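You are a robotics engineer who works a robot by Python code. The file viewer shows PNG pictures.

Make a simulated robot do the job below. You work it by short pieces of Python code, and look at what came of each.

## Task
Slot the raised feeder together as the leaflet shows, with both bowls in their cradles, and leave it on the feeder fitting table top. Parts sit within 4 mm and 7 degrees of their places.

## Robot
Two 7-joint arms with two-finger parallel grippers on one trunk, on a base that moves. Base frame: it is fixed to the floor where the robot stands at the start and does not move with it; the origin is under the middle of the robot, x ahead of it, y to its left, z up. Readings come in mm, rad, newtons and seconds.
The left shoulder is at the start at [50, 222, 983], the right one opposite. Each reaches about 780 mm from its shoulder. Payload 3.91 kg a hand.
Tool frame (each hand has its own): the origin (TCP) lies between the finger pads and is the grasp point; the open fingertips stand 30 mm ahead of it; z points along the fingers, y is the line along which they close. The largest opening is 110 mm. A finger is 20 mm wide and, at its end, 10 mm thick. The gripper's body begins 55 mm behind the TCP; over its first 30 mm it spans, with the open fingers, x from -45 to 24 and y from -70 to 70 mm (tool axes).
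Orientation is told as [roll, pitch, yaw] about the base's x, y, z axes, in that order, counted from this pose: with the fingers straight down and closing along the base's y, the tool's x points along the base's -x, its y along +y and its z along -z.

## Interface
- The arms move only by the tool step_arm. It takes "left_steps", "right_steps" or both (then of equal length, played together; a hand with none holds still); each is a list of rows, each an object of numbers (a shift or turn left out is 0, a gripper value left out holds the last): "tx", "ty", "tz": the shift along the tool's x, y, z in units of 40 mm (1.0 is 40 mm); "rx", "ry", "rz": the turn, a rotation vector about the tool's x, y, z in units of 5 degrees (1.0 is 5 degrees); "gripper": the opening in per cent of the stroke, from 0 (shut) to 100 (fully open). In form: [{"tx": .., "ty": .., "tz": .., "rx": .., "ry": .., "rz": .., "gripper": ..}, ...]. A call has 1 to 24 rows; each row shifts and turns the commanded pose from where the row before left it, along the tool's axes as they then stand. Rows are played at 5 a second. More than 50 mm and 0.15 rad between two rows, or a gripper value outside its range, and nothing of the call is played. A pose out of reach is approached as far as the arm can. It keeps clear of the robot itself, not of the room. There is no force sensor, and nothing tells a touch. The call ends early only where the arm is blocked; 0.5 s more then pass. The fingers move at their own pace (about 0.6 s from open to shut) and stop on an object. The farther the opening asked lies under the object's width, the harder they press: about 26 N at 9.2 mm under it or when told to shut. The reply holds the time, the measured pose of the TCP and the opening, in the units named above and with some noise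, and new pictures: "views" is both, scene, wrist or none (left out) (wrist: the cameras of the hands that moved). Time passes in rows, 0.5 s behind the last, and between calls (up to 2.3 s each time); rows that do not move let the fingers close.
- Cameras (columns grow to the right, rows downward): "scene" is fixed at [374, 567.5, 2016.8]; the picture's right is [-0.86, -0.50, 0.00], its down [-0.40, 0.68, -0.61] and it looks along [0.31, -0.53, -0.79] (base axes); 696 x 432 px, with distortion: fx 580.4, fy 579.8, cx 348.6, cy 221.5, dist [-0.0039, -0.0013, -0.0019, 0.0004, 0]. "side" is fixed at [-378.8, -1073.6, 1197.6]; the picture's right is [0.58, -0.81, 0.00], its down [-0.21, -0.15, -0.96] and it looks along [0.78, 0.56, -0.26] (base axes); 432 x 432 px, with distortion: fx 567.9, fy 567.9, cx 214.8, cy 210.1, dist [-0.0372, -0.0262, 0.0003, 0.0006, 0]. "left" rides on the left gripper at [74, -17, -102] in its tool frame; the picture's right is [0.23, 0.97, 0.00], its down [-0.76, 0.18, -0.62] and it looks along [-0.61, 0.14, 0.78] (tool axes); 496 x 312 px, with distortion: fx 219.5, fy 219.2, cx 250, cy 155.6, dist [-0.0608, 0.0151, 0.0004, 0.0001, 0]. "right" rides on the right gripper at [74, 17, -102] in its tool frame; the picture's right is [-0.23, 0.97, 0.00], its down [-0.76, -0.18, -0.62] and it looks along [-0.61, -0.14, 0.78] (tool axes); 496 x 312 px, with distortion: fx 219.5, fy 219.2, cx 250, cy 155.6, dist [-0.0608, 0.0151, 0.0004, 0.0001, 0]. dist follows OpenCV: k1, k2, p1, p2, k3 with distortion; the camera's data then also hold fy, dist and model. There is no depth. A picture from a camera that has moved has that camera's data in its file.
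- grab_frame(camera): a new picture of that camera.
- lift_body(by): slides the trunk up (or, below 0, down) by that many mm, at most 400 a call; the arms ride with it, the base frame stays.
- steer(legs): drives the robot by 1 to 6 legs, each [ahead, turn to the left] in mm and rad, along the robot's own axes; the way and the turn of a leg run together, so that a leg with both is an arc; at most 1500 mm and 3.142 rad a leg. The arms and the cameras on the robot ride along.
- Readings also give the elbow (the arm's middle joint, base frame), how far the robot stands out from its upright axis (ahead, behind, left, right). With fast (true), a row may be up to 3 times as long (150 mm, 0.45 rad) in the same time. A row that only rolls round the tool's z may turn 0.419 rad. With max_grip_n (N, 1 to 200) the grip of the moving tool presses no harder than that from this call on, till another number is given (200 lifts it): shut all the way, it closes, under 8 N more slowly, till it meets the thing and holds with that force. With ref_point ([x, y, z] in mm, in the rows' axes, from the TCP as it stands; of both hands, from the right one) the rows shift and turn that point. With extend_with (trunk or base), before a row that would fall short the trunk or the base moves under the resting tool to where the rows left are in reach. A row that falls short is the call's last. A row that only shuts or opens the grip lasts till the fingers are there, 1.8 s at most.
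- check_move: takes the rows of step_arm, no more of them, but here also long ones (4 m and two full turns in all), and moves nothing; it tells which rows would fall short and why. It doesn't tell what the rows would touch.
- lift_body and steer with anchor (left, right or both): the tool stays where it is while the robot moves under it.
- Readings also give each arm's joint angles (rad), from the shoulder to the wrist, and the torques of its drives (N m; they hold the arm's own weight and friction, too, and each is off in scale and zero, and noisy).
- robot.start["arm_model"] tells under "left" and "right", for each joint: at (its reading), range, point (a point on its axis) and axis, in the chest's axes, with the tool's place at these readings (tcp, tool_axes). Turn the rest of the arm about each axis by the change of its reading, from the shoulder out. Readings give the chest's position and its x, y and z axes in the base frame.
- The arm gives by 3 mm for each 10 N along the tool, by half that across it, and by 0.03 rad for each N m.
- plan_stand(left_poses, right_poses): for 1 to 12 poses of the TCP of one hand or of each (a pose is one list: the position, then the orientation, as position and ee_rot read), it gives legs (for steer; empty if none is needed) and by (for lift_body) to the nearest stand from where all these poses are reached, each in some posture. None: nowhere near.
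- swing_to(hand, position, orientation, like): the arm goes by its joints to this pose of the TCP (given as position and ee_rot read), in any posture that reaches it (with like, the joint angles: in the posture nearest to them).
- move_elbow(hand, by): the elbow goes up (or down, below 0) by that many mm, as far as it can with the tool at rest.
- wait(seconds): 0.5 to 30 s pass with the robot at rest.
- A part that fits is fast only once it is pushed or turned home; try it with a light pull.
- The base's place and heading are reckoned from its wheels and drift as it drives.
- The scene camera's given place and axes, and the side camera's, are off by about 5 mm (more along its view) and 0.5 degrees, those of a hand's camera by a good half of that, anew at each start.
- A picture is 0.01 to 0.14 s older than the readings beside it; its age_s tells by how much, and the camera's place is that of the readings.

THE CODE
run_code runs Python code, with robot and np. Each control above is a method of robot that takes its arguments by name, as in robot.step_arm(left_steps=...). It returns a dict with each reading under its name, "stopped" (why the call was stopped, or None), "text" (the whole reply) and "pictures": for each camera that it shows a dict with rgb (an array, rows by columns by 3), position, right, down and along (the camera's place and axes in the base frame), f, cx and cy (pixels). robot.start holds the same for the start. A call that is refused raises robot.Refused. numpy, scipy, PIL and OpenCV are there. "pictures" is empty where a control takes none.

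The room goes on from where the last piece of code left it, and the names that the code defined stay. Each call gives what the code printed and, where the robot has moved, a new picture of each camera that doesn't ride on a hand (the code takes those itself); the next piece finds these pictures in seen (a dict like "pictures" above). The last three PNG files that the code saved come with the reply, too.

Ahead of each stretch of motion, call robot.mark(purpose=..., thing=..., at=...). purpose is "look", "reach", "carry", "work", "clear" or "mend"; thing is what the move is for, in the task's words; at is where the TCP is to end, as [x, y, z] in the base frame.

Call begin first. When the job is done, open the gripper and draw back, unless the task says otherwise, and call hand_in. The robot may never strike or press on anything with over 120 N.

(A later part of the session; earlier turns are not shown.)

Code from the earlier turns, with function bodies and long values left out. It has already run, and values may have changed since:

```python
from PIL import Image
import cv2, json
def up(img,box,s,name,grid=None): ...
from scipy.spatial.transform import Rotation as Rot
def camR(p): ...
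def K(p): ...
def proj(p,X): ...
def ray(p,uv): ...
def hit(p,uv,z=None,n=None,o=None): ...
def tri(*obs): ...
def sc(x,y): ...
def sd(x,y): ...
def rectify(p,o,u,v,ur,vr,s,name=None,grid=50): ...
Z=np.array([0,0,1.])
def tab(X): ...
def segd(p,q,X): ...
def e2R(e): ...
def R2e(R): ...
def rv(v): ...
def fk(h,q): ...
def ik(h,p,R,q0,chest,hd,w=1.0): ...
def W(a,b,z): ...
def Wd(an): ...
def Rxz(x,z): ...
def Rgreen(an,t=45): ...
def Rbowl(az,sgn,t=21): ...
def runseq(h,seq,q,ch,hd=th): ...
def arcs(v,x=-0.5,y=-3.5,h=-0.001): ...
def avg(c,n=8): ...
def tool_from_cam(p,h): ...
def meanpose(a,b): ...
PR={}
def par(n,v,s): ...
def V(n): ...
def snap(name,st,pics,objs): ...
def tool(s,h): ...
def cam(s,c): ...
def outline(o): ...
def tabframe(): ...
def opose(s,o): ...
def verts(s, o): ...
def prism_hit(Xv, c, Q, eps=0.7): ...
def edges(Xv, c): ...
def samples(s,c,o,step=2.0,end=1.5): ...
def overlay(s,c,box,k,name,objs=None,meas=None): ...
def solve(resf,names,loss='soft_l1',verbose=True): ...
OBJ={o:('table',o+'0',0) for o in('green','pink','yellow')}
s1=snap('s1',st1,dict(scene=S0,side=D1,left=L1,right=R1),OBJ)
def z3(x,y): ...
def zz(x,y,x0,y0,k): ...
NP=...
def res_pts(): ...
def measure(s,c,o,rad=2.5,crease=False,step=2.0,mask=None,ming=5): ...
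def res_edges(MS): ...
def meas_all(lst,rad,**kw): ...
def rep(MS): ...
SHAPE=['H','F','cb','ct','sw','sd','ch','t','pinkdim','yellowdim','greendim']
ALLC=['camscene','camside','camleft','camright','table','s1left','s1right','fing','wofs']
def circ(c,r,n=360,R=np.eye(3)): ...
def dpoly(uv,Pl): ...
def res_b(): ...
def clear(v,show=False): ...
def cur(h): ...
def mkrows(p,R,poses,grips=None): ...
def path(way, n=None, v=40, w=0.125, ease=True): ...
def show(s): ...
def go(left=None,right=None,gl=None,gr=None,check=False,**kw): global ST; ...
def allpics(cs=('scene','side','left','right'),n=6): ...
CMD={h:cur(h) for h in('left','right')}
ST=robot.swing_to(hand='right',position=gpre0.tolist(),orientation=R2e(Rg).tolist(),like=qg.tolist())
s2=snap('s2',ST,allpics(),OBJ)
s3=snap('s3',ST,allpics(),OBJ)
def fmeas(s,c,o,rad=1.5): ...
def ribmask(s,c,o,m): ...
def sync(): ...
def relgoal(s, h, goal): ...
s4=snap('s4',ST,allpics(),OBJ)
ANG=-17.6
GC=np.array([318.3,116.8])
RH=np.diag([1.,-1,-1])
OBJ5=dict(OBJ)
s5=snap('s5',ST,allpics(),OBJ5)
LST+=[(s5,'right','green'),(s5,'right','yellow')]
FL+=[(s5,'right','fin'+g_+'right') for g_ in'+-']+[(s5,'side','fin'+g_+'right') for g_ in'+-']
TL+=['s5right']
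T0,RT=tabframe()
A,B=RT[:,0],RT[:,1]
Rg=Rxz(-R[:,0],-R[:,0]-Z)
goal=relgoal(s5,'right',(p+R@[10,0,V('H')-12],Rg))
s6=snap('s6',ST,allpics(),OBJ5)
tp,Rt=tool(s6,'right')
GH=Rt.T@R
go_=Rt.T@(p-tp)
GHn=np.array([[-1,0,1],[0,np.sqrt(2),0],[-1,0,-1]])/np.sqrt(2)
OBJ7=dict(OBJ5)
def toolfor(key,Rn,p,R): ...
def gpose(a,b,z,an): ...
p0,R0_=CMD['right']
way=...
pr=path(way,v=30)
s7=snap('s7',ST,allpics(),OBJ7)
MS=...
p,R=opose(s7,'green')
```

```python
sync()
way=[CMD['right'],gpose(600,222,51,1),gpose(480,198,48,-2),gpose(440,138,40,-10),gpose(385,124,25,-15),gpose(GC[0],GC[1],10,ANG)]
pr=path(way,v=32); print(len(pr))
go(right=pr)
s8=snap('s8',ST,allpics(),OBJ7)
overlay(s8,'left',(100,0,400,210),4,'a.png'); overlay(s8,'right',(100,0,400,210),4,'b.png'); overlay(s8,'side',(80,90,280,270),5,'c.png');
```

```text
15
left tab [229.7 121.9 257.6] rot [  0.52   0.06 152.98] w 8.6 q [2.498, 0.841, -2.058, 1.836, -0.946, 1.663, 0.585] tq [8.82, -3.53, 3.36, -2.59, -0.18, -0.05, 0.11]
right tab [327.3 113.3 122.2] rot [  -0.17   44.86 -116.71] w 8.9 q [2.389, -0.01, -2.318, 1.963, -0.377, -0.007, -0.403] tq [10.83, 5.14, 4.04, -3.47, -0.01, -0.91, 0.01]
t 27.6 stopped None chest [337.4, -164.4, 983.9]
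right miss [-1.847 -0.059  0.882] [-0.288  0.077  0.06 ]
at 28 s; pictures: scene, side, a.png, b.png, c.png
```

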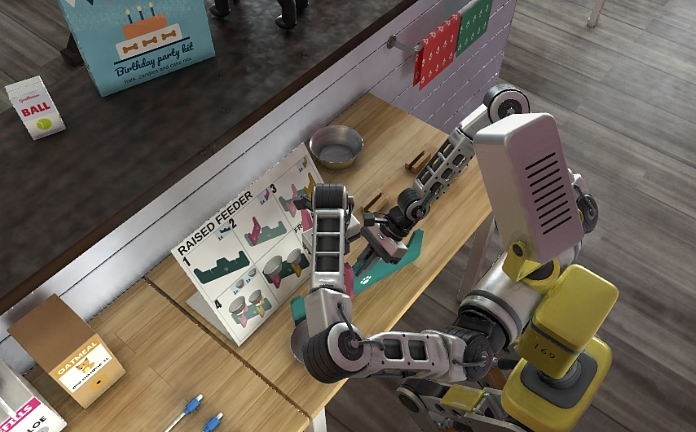

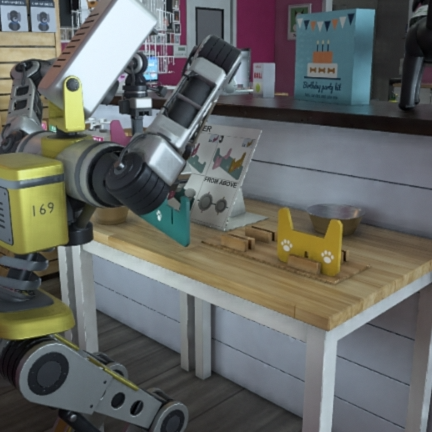

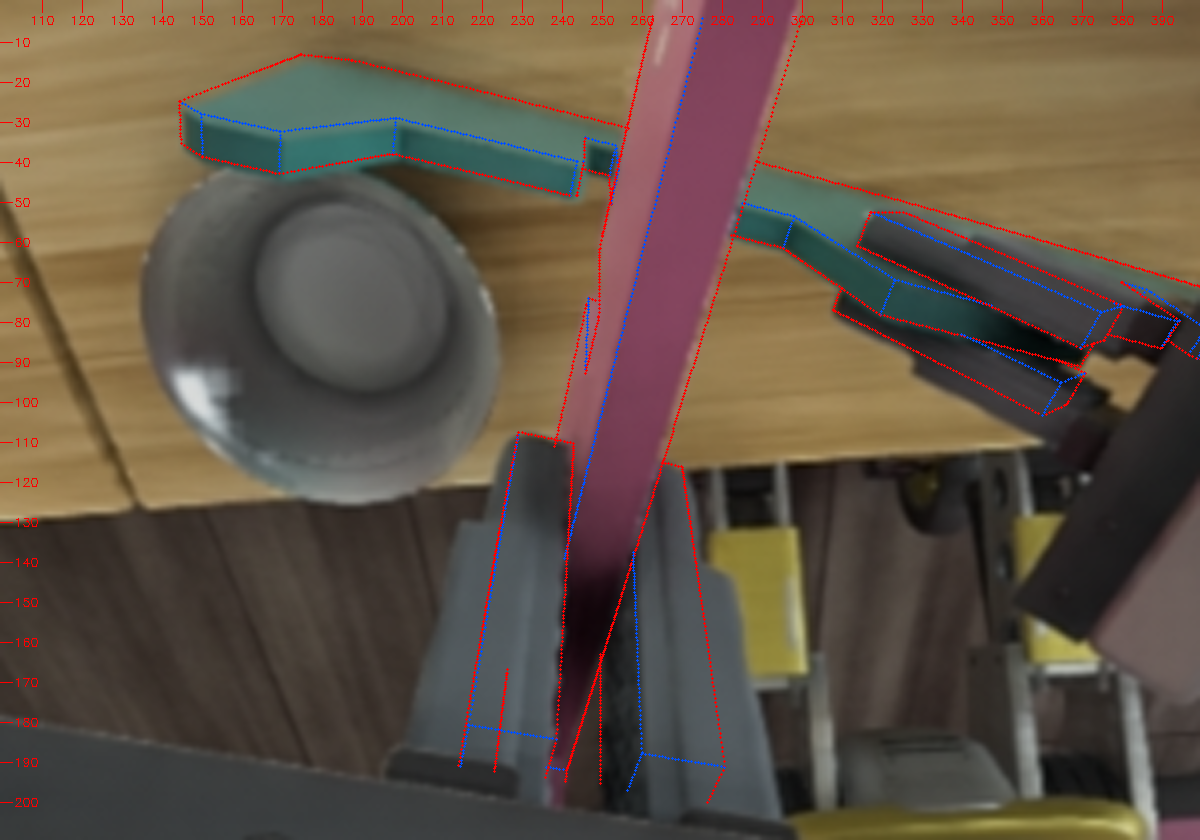

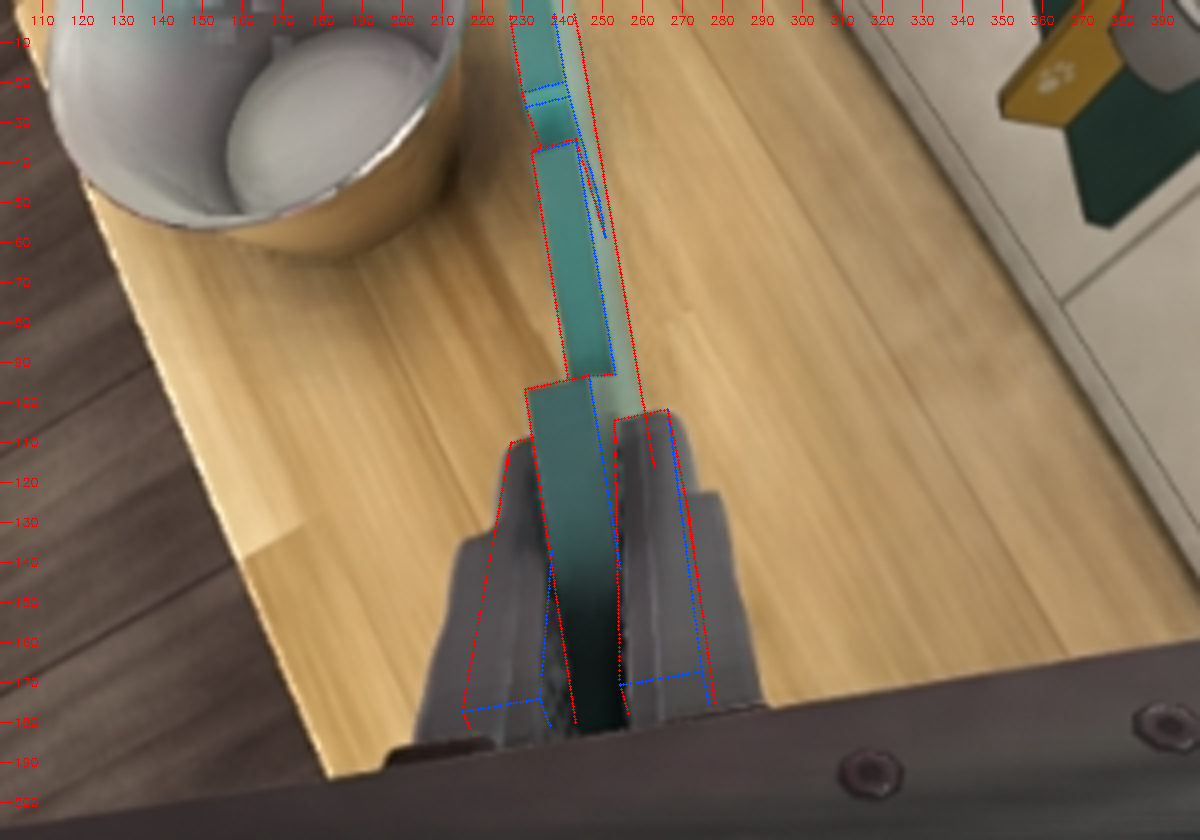

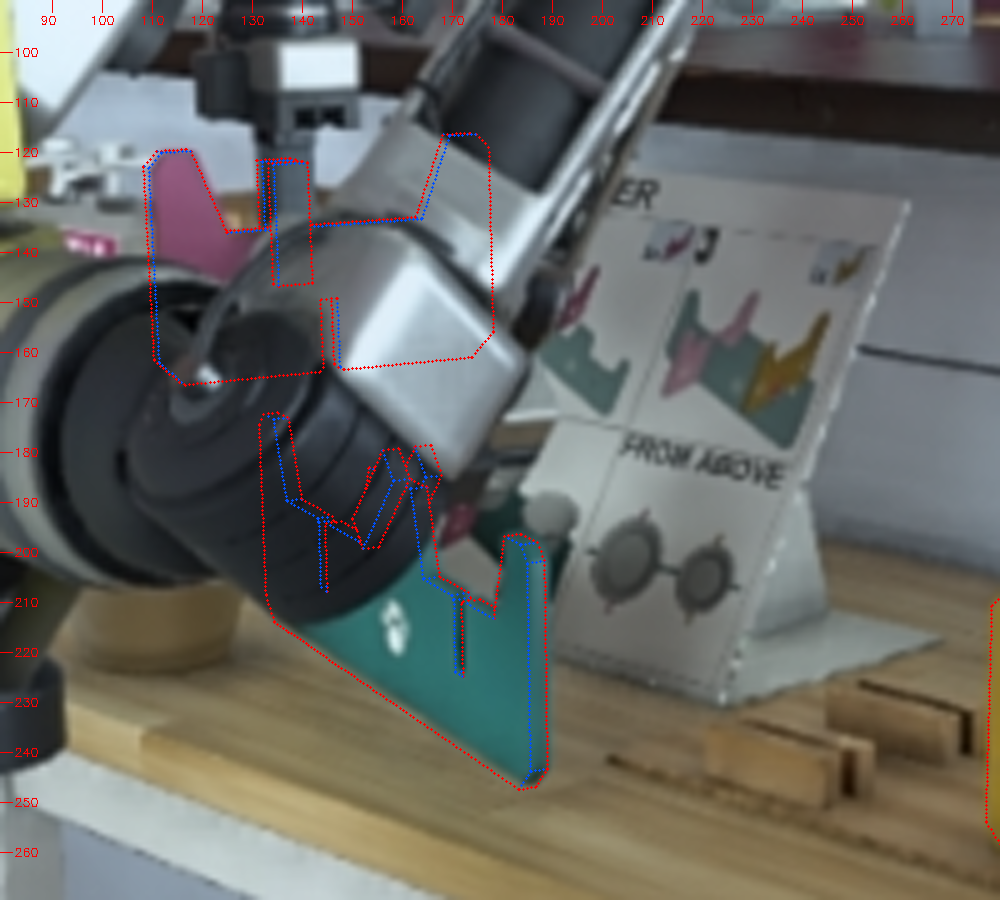

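```python
def ncc(a,b):
    a=cv2.GaussianBlur(a,(0,0),1.5)-cv2.GaussianBlur(a,(0,0),10); b=cv2.GaussianBlur(b,(0,0),1.5)-cv2.GaussianBlur(b,(0,0),10)
    a=a[15:-15,15:-15];b=b[15:-15,15:-15]; return (a*b).sum()/np.sqrt((a*a).sum()*(b*b).sum())
def gray(p,z,ar,br): return rectify(p,T0+Z*z,A,B,ar,br,1,grid=0).astype(np.float32).mean(2)
for (sa,ca),(sb_,cb_),ar,br in [((s1,'right'),(s2,'right'),(480,760),(10,110)),((s1,'right'),(s1,'scene'),(480,900),(10,120)),((s3,'left'),(s1,'right'),(440,600),(10,120)),((s5,'left'),(s1,'scene'),(280,460),(10,170)),((s2,'right'),(s1,'scene'),(560,800),(295,380))]:
    zs=np.arange(-8,8.1,1); c=[ncc(gray(cam(sa,ca),z,ar,br),gray(cam(sb_,cb_),z,ar,br)) for z in zs]; print(sa['name'],ca,sb_['name'],cb_,zs[np.argmax(c)],np.round(c,2))
def gmask(uv): return uv[:,0]<350
for rad in(2.5,1.5):
    MS=meas_all([(s8,'left','green',dict(mask=gmask)),(s8,'right','green'),(s7,'right','green'),(s7,'side','green'),(s7,'scene','green'),(s8,'side','green',dict(mask=lambda uv:uv[:,1]>216)),(s8,'left','pink')],rad)
    solve(lambda:res_edges(MS),['greenH','pinkH','s7right','s8right','s8left'],verbose=rad==1.5)
rep(MS)
p,R=opose(s8,'green'); print(tab(p),np.degrees(Rot.from_matrix(RT.T@R).as_rotvec()))
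def draw(s,c,box,k,name,lines):
    im=overlay(s,c,box,k,None)
    for L in lines:
        uv=(proj(cam(s,c),L)-box[:2]+.5)*k-.5; cv2.polylines(im,[uv.round().astype(np.int32)],False,(0,255,0),1)
    Image.fromarray(im).save(name)
a,b,R1_,h,R0b=V('sb'); lines=[circ(W(a,b,h),R1_),circ(W(a,b,0),R0b),np.linspace(W(100,0,0),W(480,0,0),30),np.linspace(W(100,245,4),W(440,245,4),30)]
draw(s8,'right',(80,0,430,210),3,'a.png',lines); draw(s8,'left',(80,0,430,210),3,'b.png',lines)
```

```text
s1 right s2 right 0.0 [-0.07 -0.06 -0.06 -0.05 -0.04 -0.03 -0.03 -0.02 -0.02 -0.02 -0.02 -0.03 -0.03 -0.04 -0.04 -0.04 -0.05]
s1 right s1 scene 8.0 [0.08 0.09 0.09 0.1  0.1  0.11 0.11 0.12 0.12 0.13 0.13 0.13 0.14 0.14 0.14 0.14 0.14]
s3 left s1 right -8.0 [-0.   -0.01 -0.02 -0.04 -0.05 -0.06 -0.08 -0.1  -0.12 -0.14 -0.16 -0.18 -0.2  -0.22 -0.24 -0.26 -0.27]
s5 left s1 scene 4.0 [-0.16 -0.11 -0.06  0.01  0.09  0.19  0.31  0.44  0.58  0.71  0.81  0.89  0.91  0.89  0.83  0.73  0.61]
s2 right s1 scene 4.0 [-0.03 -0.01  0.02  0.05  0.08  0.12  0.15  0.18  0.2   0.22  0.24  0.24  0.25  0.25  0.25  0.24  0.23]
greenH [-70.378  -0.175  85.864  -0.003  -0.     -0.002] +- [0.16  0.108 0.501 0.001 0.001 0.001]
pinkH [21.266  0.127 84.726 -0.     0.014  0.002] +- [0.695 0.116 1.512 0.003 0.014 0.003]
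s7right [ 0.105  1.02  -0.333  0.002 -0.001 -0.   ] +- [0.198 0.271 0.451 0.001 0.001 0.001]
s8right [ 0.281 -0.555  1.407 -0.     0.001  0.001] +- [0.471 0.472 0.494 0.001 0.001 0.001]
s8left [ 1.1   -0.127  0.487 -0.    -0.002 -0.001] +- [0.519 0.487 0.575 0.001 0.001 0.001]
s8 left green 179 med abs 0.17 | s8 right green 173 med abs 0.25 | s7 right green 168 med abs 0.24 | s7 side green 161 med abs 0.20 | s7 scene green 140 med abs 0.25 | s8 side green 45 med abs 0.12 | s8 left pink 141 med abs 0.27 | 
[317.563 115.377  13.711] [ -0.326  -0.092 -17.377]
at 28 s; pictures: a.png, b.png
```

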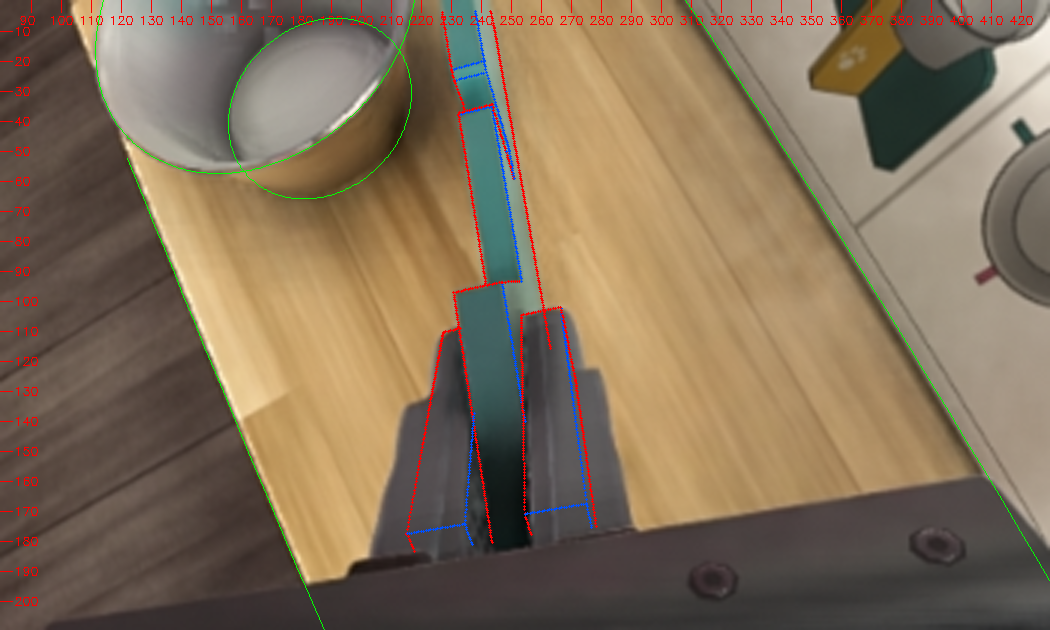

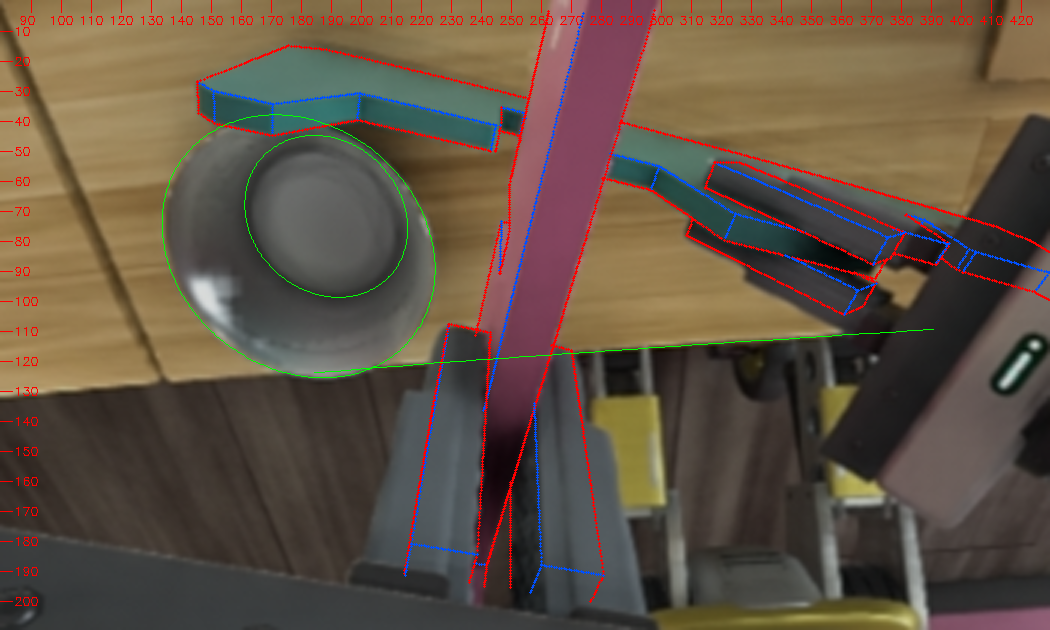

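```python
p,R=opose(s4,'pink'); tp,Rt=tool(s4,'left'); print('pink at grip',Rt.T@(p-tp),Rot.from_matrix(RH.T@Rt.T@R).as_rotvec())
o4=Rt.T@(p-tp)
par('pinkH',[o4[0],0,o4[2],0,0,0],np.array([1,.4,.6,.004,.008,.004]))
MS=meas_all([(s8,'left','pink')],1.5); solve(lambda:res_edges(MS),['pinkH'])
TZ=2.3
sync()
goalR=relgoal(s8,'right',gpose(GC[0],GC[1],TZ-.3,ANG))
def crosspose(key,slot,nvec,z): return toolfor(key,RH,slot+Z*z,np.stack([nvec,np.cross(Z,nvec),Z],1))
gc=W(*GC,0); g=Wd(ANG); n=Wd(ANG+90); ps=gc+V('greendim')[1]*g; ys=gc+V('greendim')[2]*g
goalL=relgoal(s8,'left',crosspose('pinkH',ps,n,TZ+80+9))
print(tab(goalR[0]),tab(goalL[0]))
pr=path([CMD['right'],goalR],n=4); pl=path([CMD['left'],goalL],n=7)
go(left=pl,right=pr,check=True)
robot.mark(purpose='carry',thing='green spine panel onto the table, pink cross panel over its slot',at=goalL[0].round(1).tolist())
go(left=pl,right=pr)
s9=snap('s9',ST,allpics(),OBJ7)
overlay(s9,'left',(170,0,340,130),7,'a.png'); overlay(s9,'right',(150,0,330,110),7,'b.png'); overlay(s9,'side',(80,90,280,270),5,'c.png');
```

```text
pink at grip [22.768  1.425 80.489] [-0.007 -0.001  0.002]
pinkH [22.56  -0.08  80.873 -0.001 -0.006  0.002] +- [0.426 0.071 0.553 0.001 0.007 0.001]
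[328.14  114.039 110.503] [228.744 121.197 172.008]
every row is in reach
left tab [227.6 120.9 171.6] rot [ -0.23  -0.11 152.92] w 8.6 q [2.388, 0.899, -2.147, 2.007, -1.1, 1.478, 0.649] tq [8.26, -3.62, 3.59, -2.12, -0.16, -0.06, 0.0]
right tab [328.3 114.4 110.9] rot [   0.52   44.98 -116.48] w 8.9 q [2.374, -0.024, -2.339, 1.967, -0.382, -0.045, -0.41] tq [10.9, 4.78, 3.58, -3.8, -0.01, -0.94, 0.02]
t 29.3 stopped None chest [337.7, -163.0, 983.1]
left miss [-1.118 -0.281 -0.369] [ 0.341  0.142 -0.135]
right miss [0.137 0.327 0.437] [ 0.164 -0.077 -0.034]
at 29 s; pictures: scene, side, a.png, b.png, c.png
```

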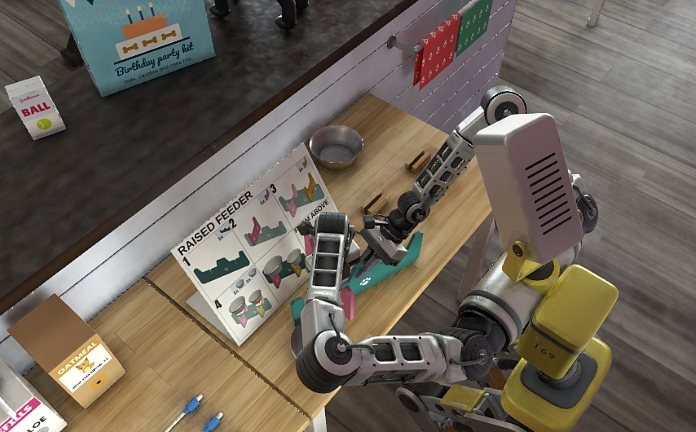

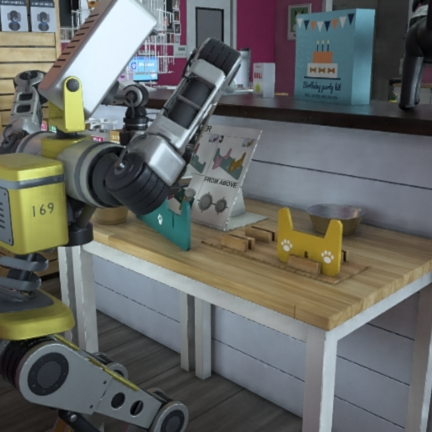

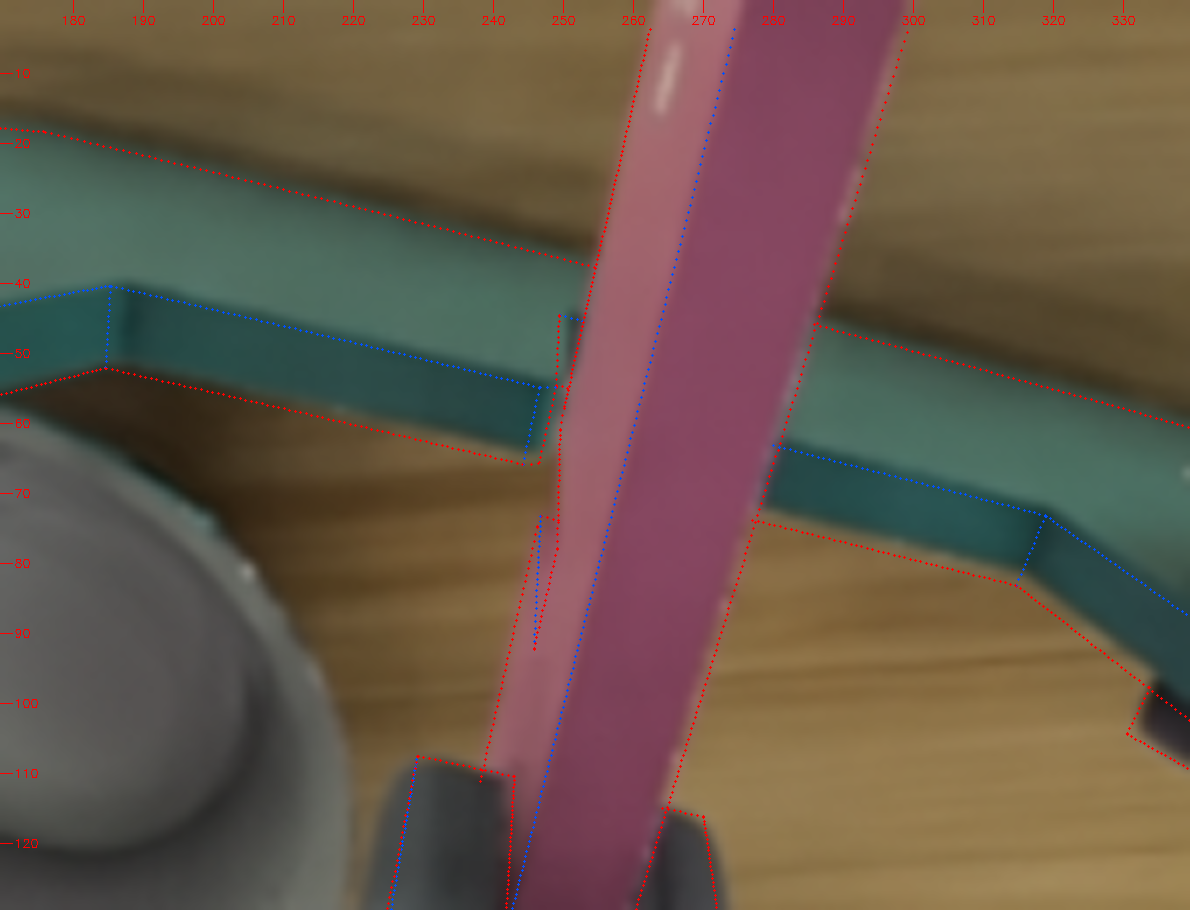

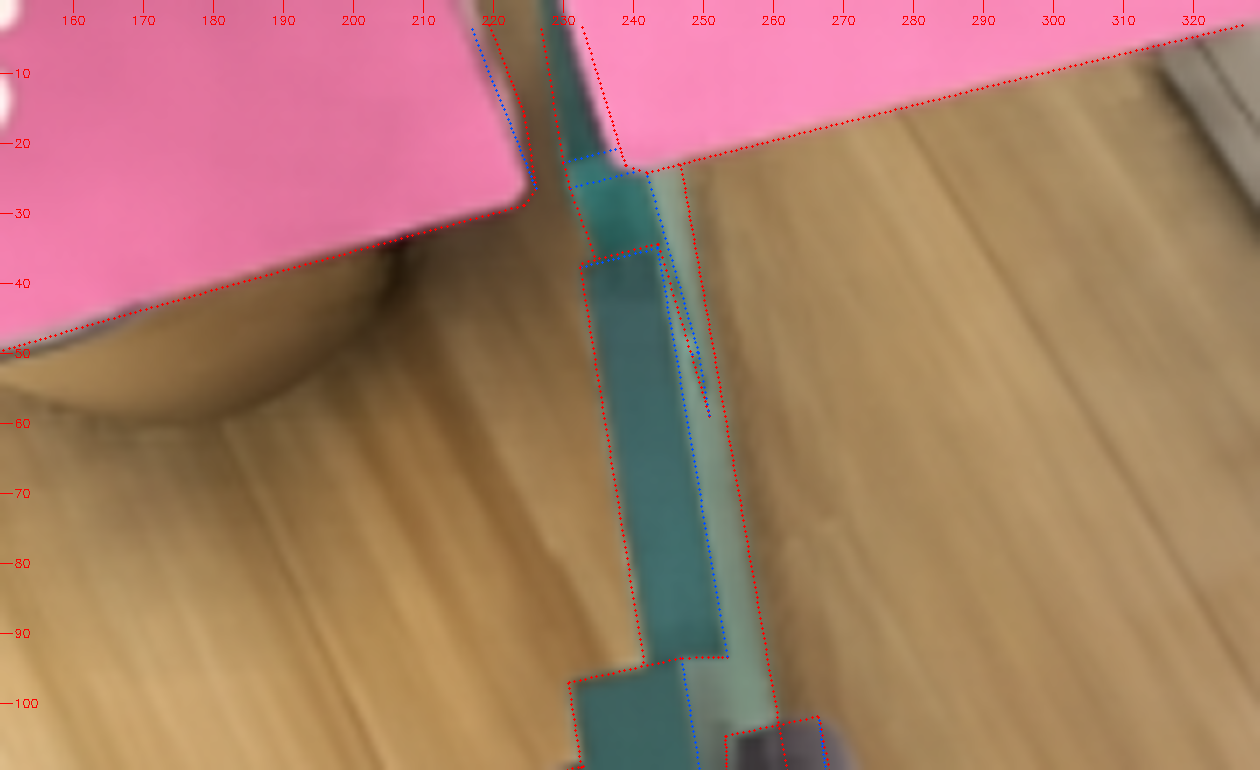

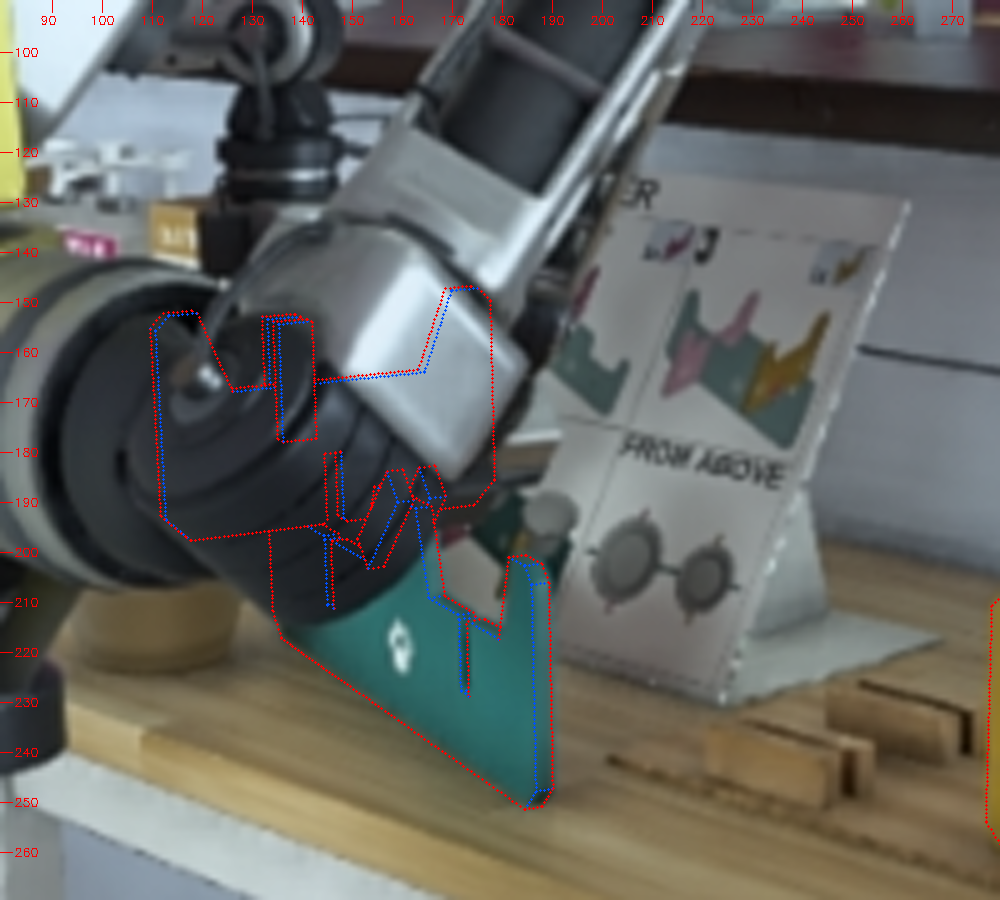

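```python
def relpose(s,o):
    p,R=opose(s,'green'); q,Q=opose(s,o); sl=V('greendim')[1 if o=='pink' else 2]
    Rr=R.T@Q; sg=np.sign(Rr[1,0]); Rn=rv([0,0,sg*np.pi/2])
    b=R.T@(q-p)-[sl,0,0]; top=b+Rr@[0,0,V('sd')]
    print(o,'slot mouth (along,across,z)',b.round(2),'slot end',top.round(2),'rot deg',np.degrees(Rot.from_matrix(Rr@Rn.T).as_rotvec()).round(2))
    return b,top
relpose(s9,'pink')
PR['s9left'][2][:3]=1.5
for rad in(3,2,1.5):
    MS=meas_all([(s9,'left','green',dict(mask=lambda uv:uv[:,0]<330)),(s9,'right','green'),(s9,'right','pink'),(s9,'side','green',dict(mask=lambda uv:uv[:,1]>218)),(s9,'left','pink'),(s7,'right','green'),(s7,'side','green'),(s7,'scene','green')],rad)
    solve(lambda:res_edges(MS),['greenH','pinkH','s9right','s9left','s7right'],verbose=rad==1.5)
rep(MS); relpose(s9,'pink')
p,R=opose(s9,'green'); print(tab(p),np.degrees(Rot.from_matrix(rv([0,0,np.radians(ANG)]).T@RT.T@R).as_rotvec()))
overlay(s9,'left',(215,20,305,100),12,'a.png'); overlay(s9,'right',(200,0,280,60),12,'b.png');
```

```text
pink slot mouth (along,across,z) [ 0.44 -1.33 89.57] slot end [  0.56  -1.37 129.33] rot deg [0.07 0.17 0.03]
greenH [-70.296  -0.398  85.273  -0.006  -0.001  -0.003] +- [0.138 0.101 0.37  0.001 0.001 0.001]
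pinkH [22.341 -0.088 82.347 -0.002 -0.011 -0.001] +- [0.117 0.059 0.272 0.001 0.002 0.001]
s9right [ 0.709 -0.486  0.504  0.001 -0.     0.002] +- [0.56  0.511 0.466 0.001 0.001 0.001]
s9left [-0.012  0.692  1.843 -0.001  0.    -0.002] +- [0.598 0.53  0.519 0.001 0.001 0.001]
s7right [ 0.222  1.303 -0.772  0.002 -0.001  0.   ] +- [0.196 0.225 0.361 0.001 0.001 0.001]
s9 left green 204 med abs 0.14 | s9 right green 162 med abs 0.37 | s9 right pink 245 med abs 0.12 | s9 side green 48 med abs 0.14 | s9 left pink 162 med abs 0.23 | s7 right green 169 med abs 0.15 | s7 side green 160 med abs 0.21 | s7 scene green 139 med abs 0.25 | 
pink slot mouth (along,across,z) [-0.42 -2.63 88.94] slot end [ -0.39  -3.03 128.7 ] rot deg [ 0.58  0.05 -0.33]
[318.536 118.361   2.161] [-0.014  0.065 -0.062]
at 29 s; pictures: a.png, b.png
```

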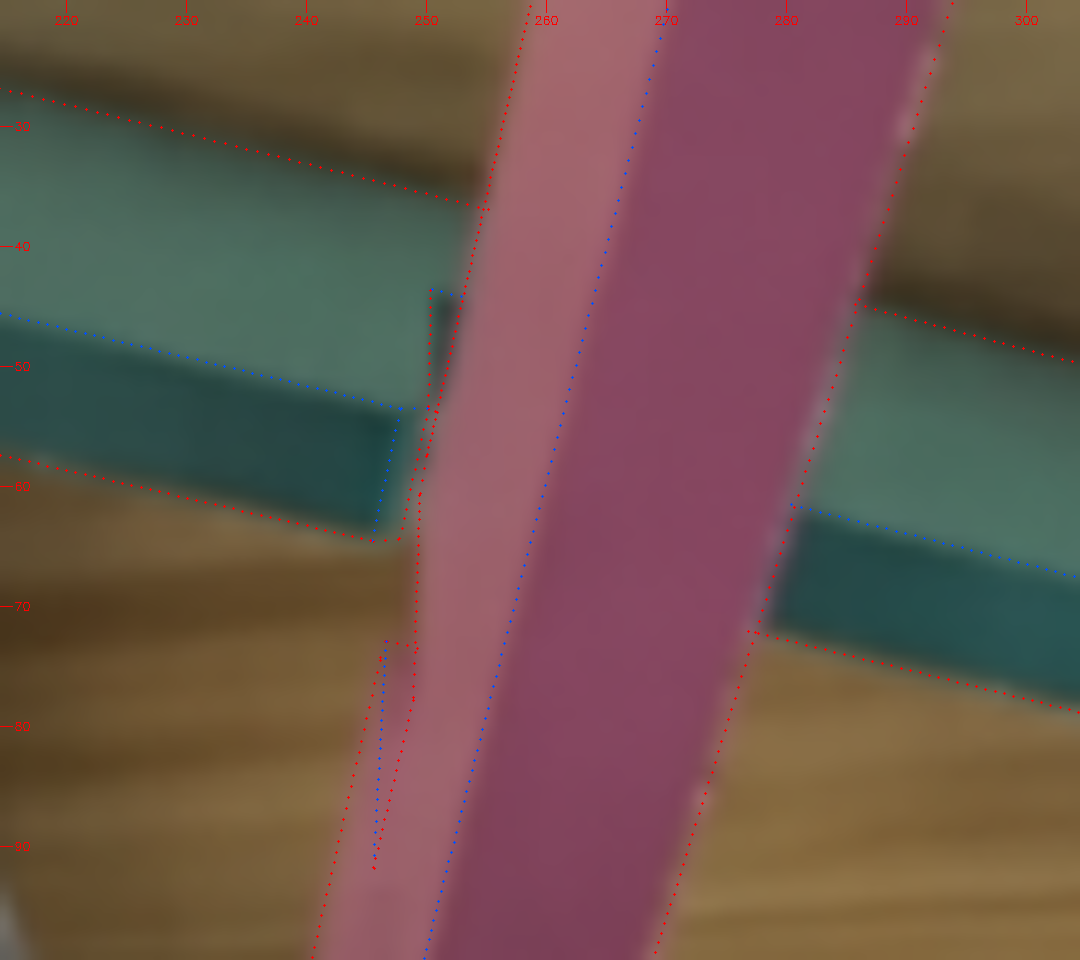

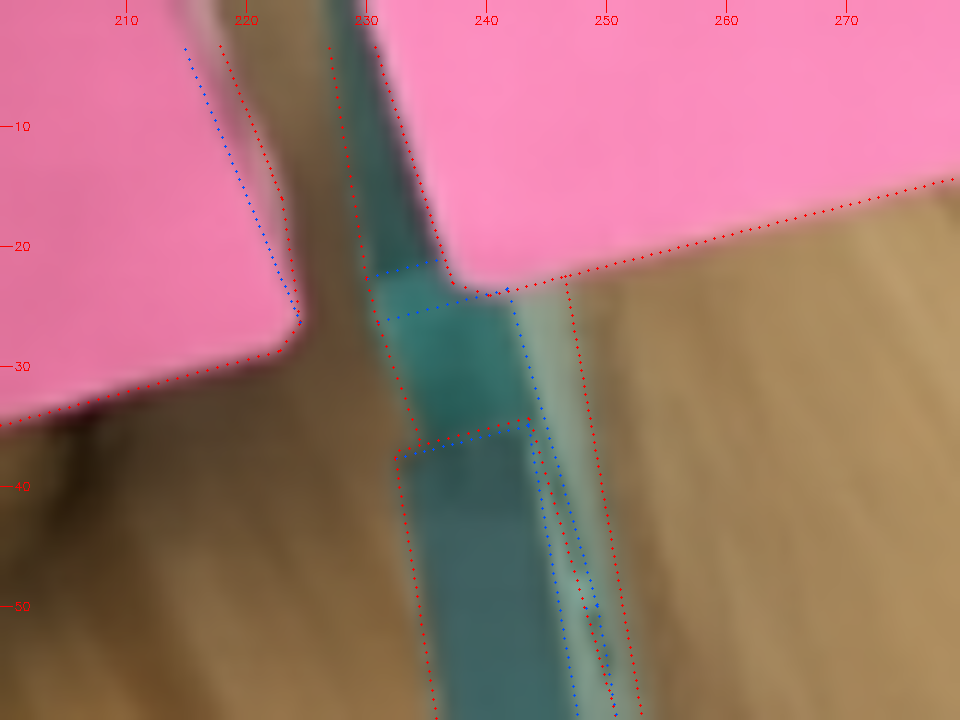

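```python
def corr(s,o,h,d,rot=(0,0,0)):
    # shift (along, across, up) and turn (deg, about green's axes) of the held panel's slot mouth, from the commanded pose
    p,R=opose(s,'green'); q,Q=opose(s,o); tp,Rt=tool(s,h); dR=rv(R@np.radians(rot)); cp,cR=CMD[h]
    return cp+R@np.array(d,float)+(dR-np.eye(3))@(tp-q), dR@cR
robot.mark(purpose='work',thing='pink cross panel into the green slot',at=(cur('left')[0]-Z*89).round(1).tolist())
gl_=corr(s9,'pink','left',(.4,2.8,-6.5),(-.4,0,.3))
go(left=path([CMD['left'],gl_],n=2))
def fitjoint(s,o='pink',gm=330):
    PR[s['name']+'left'][2][:3]=1.5
    for rad in(3,2,1.5):
        MS=meas_all([(s,'left','green',dict(mask=lambda uv:uv[:,0]<gm)),(s,'right','green'),(s,'right',o),(s,'side','green',dict(mask=lambda uv:uv[:,1]>218)),(s,'left',o)],rad)
        solve(lambda:res_edges(MS),['greenH',o+'H',s['name']+'right',s['name']+'left'],verbose=False)
    rep(MS); print(V('greenH'),V(o+'H'),V(s['name']+'right'),V(s['name']+'left'))
    p,R=opose(s,'green'); print('green',tab(p),np.degrees(Rot.from_matrix(rv([0,0,np.radians(ANG)]).T@RT.T@R).as_rotvec()))
    return relpose(s,o)
par('greenH',V('greenH'),np.array([.3,.3,.3,.004,.003,.003]))
s10=snap('s10',ST,allpics(),OBJ7); fitjoint(s10)
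overlay(s10,'left',(215,20,305,100),12,'a.png'); overlay(s10,'right',(200,0,280,60),12,'b.png');
```

```text
left tab [228.8 125.1 164.3] rot [ -0.57  -0.63 153.38] w 8.6 q [2.368, 0.885, -2.154, 1.995, -1.108, 1.468, 0.656] tq [9.11, -3.53, 3.54, -1.97, -0.29, -0.14, 0.08]
right tab [328.4 114.4 110.9] rot [   0.52   44.98 -116.48] w 8.9 q [2.374, -0.024, -2.339, 1.967, -0.382, -0.045, -0.41] tq [10.86, 5.03, 3.65, -3.62, 0.0, -0.96, -0.04]
t 29.9 stopped None chest [337.7, -163.1, 983.1]
left miss [-1.475  0.795 -1.321] [0.332 0.506 0.016]
s10 left green 207 med abs 0.23 | s10 right green 160 med abs 0.33 | s10 right pink 233 med abs 0.11 | s10 side green 48 med abs 0.13 | s10 left pink 166 med abs 0.24 | 
[-70.471  -0.53   85.036  -0.008  -0.002  -0.001] [22.522 -0.113 81.984 -0.003 -0.009 -0.002] [ 0.739 -0.246  0.623  0.001 -0.001  0.001] [ 0.134  0.164  2.51  -0.001  0.001 -0.001]
green [318.623 118.235   2.326] [-0.056  0.043 -0.06 ]
pink slot mouth (along,across,z) [-1.36  0.62 82.6 ] slot end [ -1.17   0.61 122.36] rot deg [0.02 0.28 0.11]
at 30 s; pictures: scene, side, a.png, b.png
```

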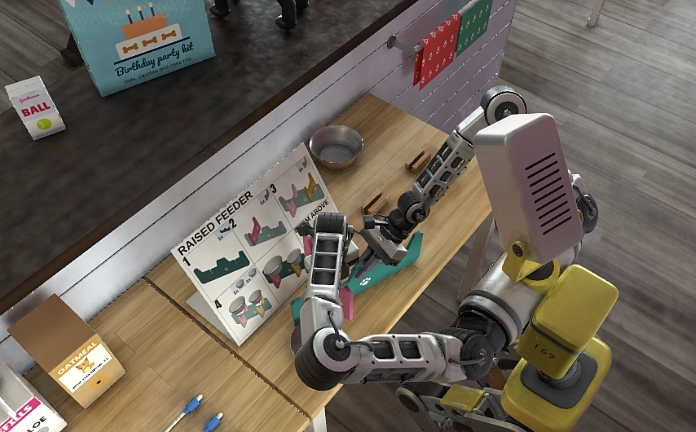

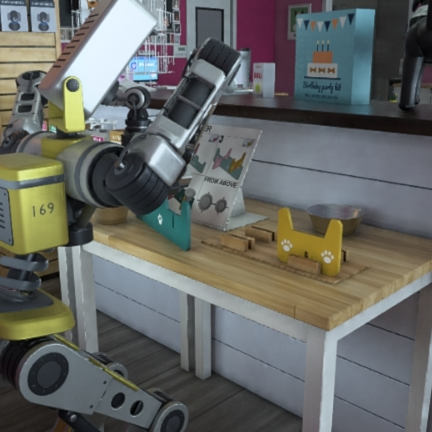

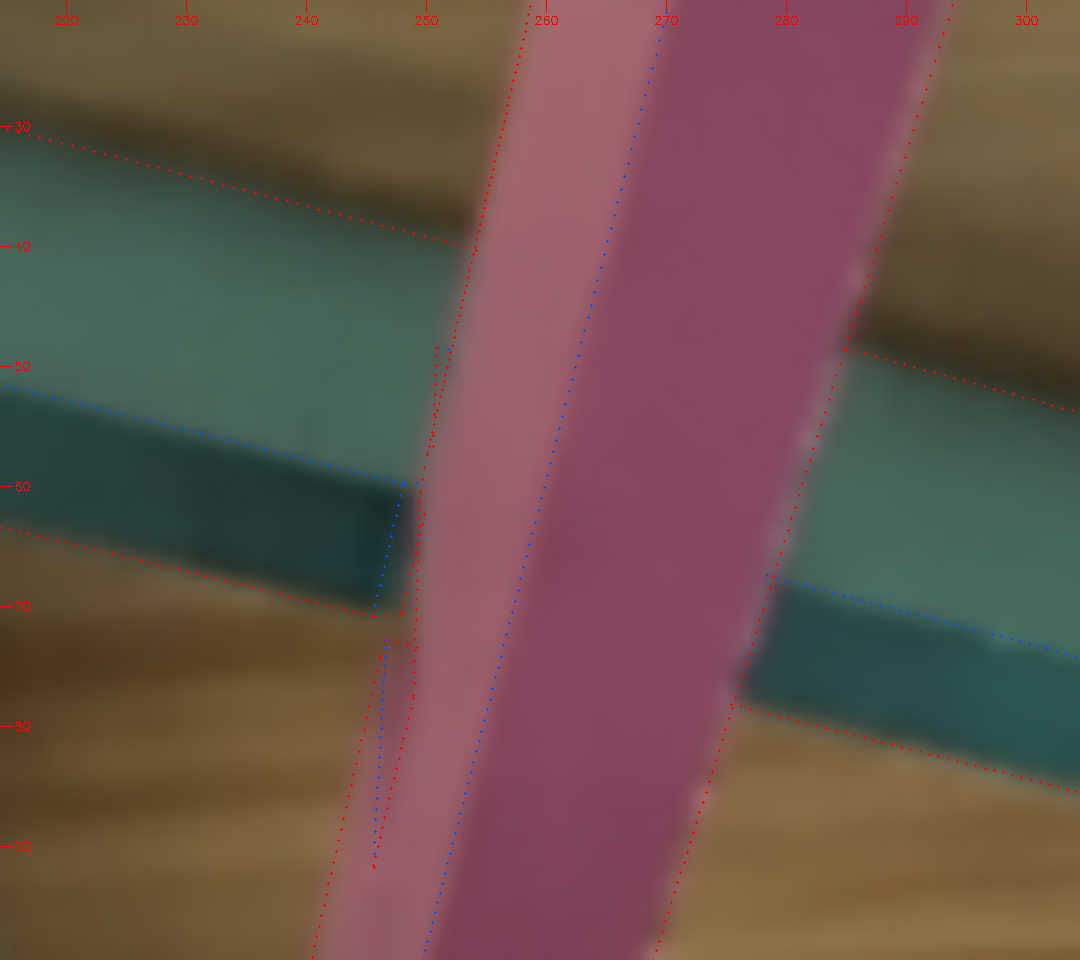

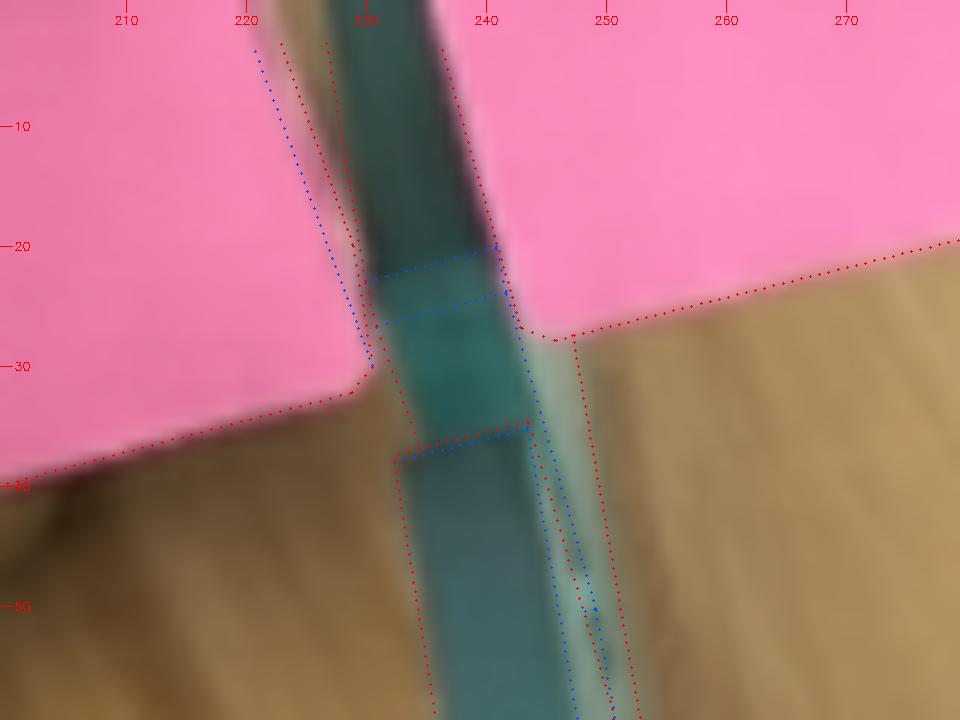

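```python
g1=corr(s10,'pink','left',(1.1,-.4,-3)); g2=corr(s10,'pink','left',(1.2,-.4,-38))
go(left=[g1]+[(g1[0]+(g2[0]-g1[0])*f,g2[1]) for f in(.15,.38,.62,.85,1)])
s11=snap('s11',ST,allpics(),OBJ7); fitjoint(s11)
overlay(s11,'left',(205,20,305,120),9,'a.png'); overlay(s11,'right',(180,0,300,90),9,'b.png');
```

```text
left tab [229.4 123.3 127.6] rot [ -0.23  -0.86 153.44] w 8.6 q [2.293, 0.895, -2.183, 2.037, -1.185, 1.388, 0.684] tq [8.51, -3.16, 3.18, -2.07, -0.18, -0.05, 0.12]
right tab [328.4 114.4 110.5] rot [   0.4    44.86 -116.65] w 8.9 q [2.374, -0.026, -2.339, 1.965, -0.38, -0.042, -0.408] tq [11.36, 4.64, 4.11, -3.78, 0.03, -1.13, -0.05]
t 31.5 stopped None chest [337.7, -163.1, 983.1]
left miss [-1.874 -0.162 -0.02 ] [0.01  0.247 0.077]
s11 left green 258 med abs 0.24 | s11 right green 131 med abs 0.29 | s11 right pink 215 med abs 0.13 | s11 side green 48 med abs 0.13 | s11 left pink 154 med abs 0.25 | 
[-70.179  -0.475  84.716  -0.008  -0.001  -0.004] [22.364 -0.027 82.2   -0.002 -0.009 -0.001] [ 0.81  -0.765  0.33   0.002 -0.     0.003] [ 1.03  -0.57   1.6   -0.002 -0.    -0.002]
green [319.036 117.769   2.145] [-0.197 -0.062 -0.16 ]
pink slot mouth (along,across,z) [ 0.12 -0.54 44.6 ] slot end [ 0.16 -0.46 84.36] rot deg [-0.11  0.06  0.18]
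at 32 s; pictures: scene, side, a.png, b.png
```

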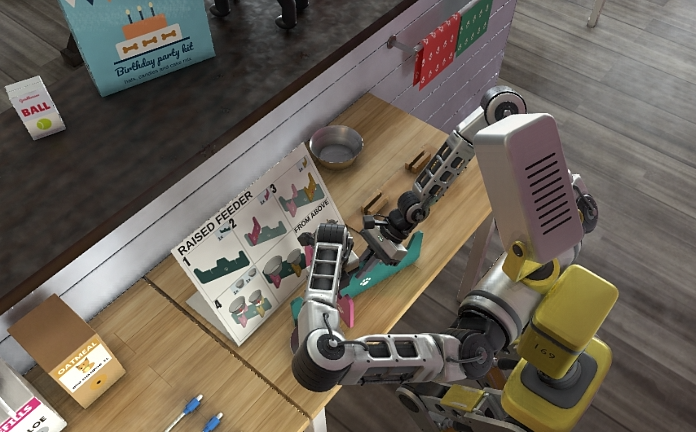

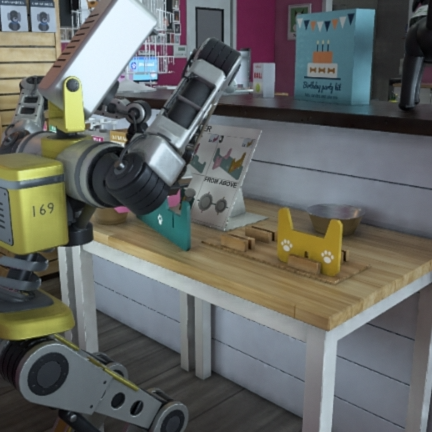

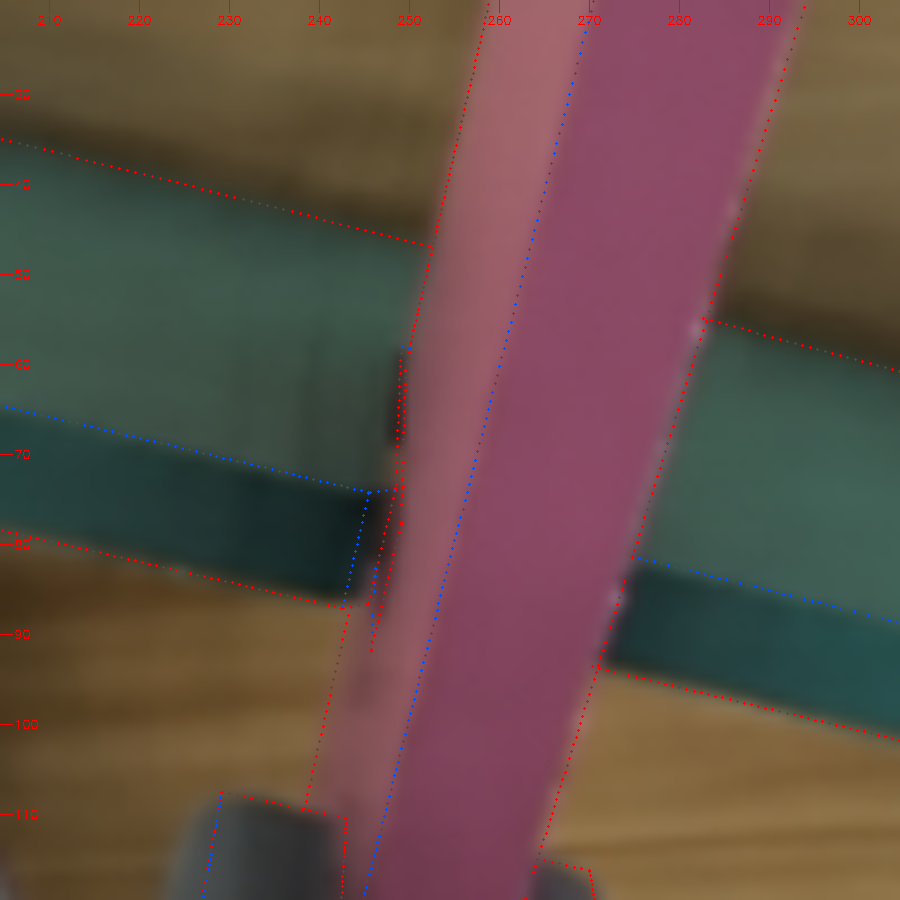

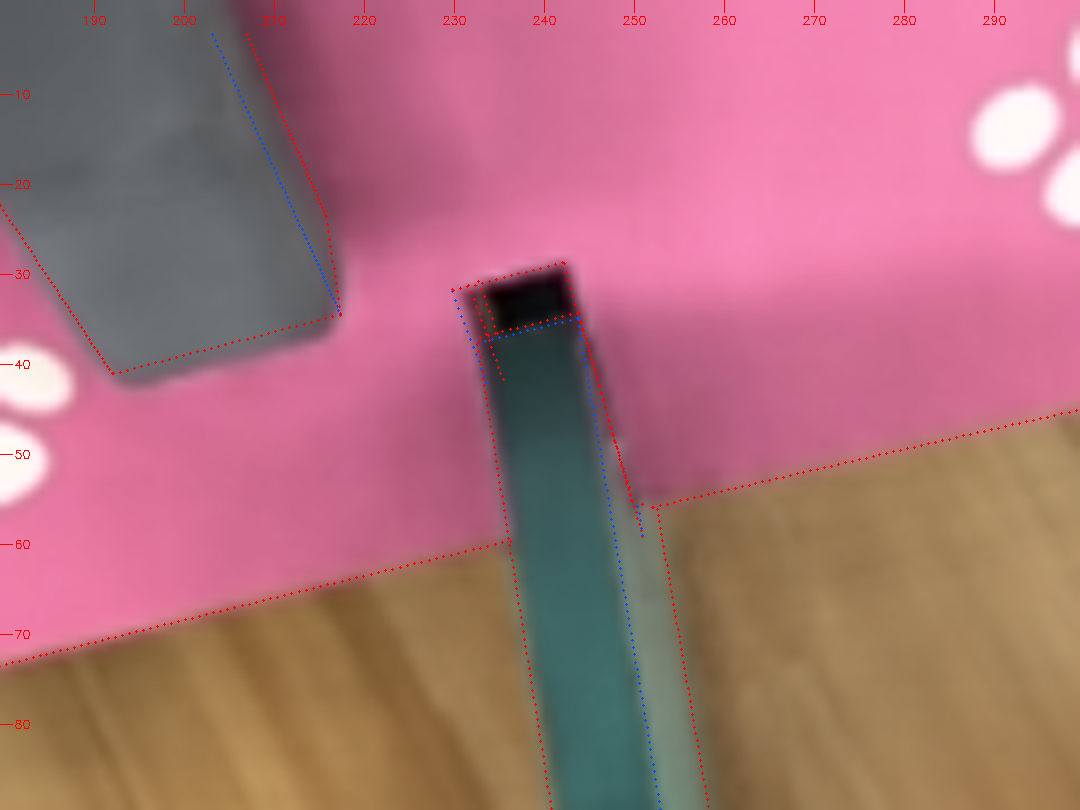

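```python
g1=corr(s11,'pink','left',(-.1,.3,0))
go(left=[(g1[0]-Z*z,g1[1]) for z in(3,7,12,19,27)])
s12=snap('s12',ST,allpics(),OBJ7); fitjoint(s12)
overlay(s12,'left',(170,20,340,150),6,'a.png'); overlay(s12,'right',(120,0,360,140),5,'b.png');
```

```text
left tab [227.5 123.5 100.9] rot [ -0.23  -0.86 153.55] w 8.6 q [2.215, 0.911, -2.175, 2.058, -1.258, 1.353, 0.709] tq [9.18, -3.61, 3.61, -0.79, 0.0, -0.04, 0.08]
right tab [328.  114.1 110.8] rot [   0.34   44.98 -116.48] w 8.9 q [2.372, -0.024, -2.337, 1.967, -0.382, -0.042, -0.412] tq [11.15, 4.88, 3.58, -4.02, 0.07, -1.08, -0.01]
t 32.9 stopped None chest [337.8, -162.9, 983.0]
left miss [-3.727 -0.273  0.281] [0.01  0.247 0.192]
s12 left green 313 med abs 0.25 | s12 right green 123 med abs 0.37 | s12 right pink 217 med abs 0.23 | s12 side green 47 med abs 0.16 | s12 left pink 143 med abs 0.23 | 
[-70.33   -0.257  85.472  -0.005   0.     -0.002] [22.662 -0.127 82.424  0.    -0.004 -0.001] [ 0.859 -0.345  1.029  0.001  0.     0.001] [ 0.722 -0.198  2.03  -0.001 -0.001 -0.002]
green [317.982 118.085   2.275] [-0.088  0.016  0.106]
pink slot mouth (along,across,z) [-0.45 -0.05 18.1 ] slot end [-0.34  0.24 57.86] rot deg [-0.43  0.16  0.  ]
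at 33 s; pictures: scene, side, a.png, b.png
```

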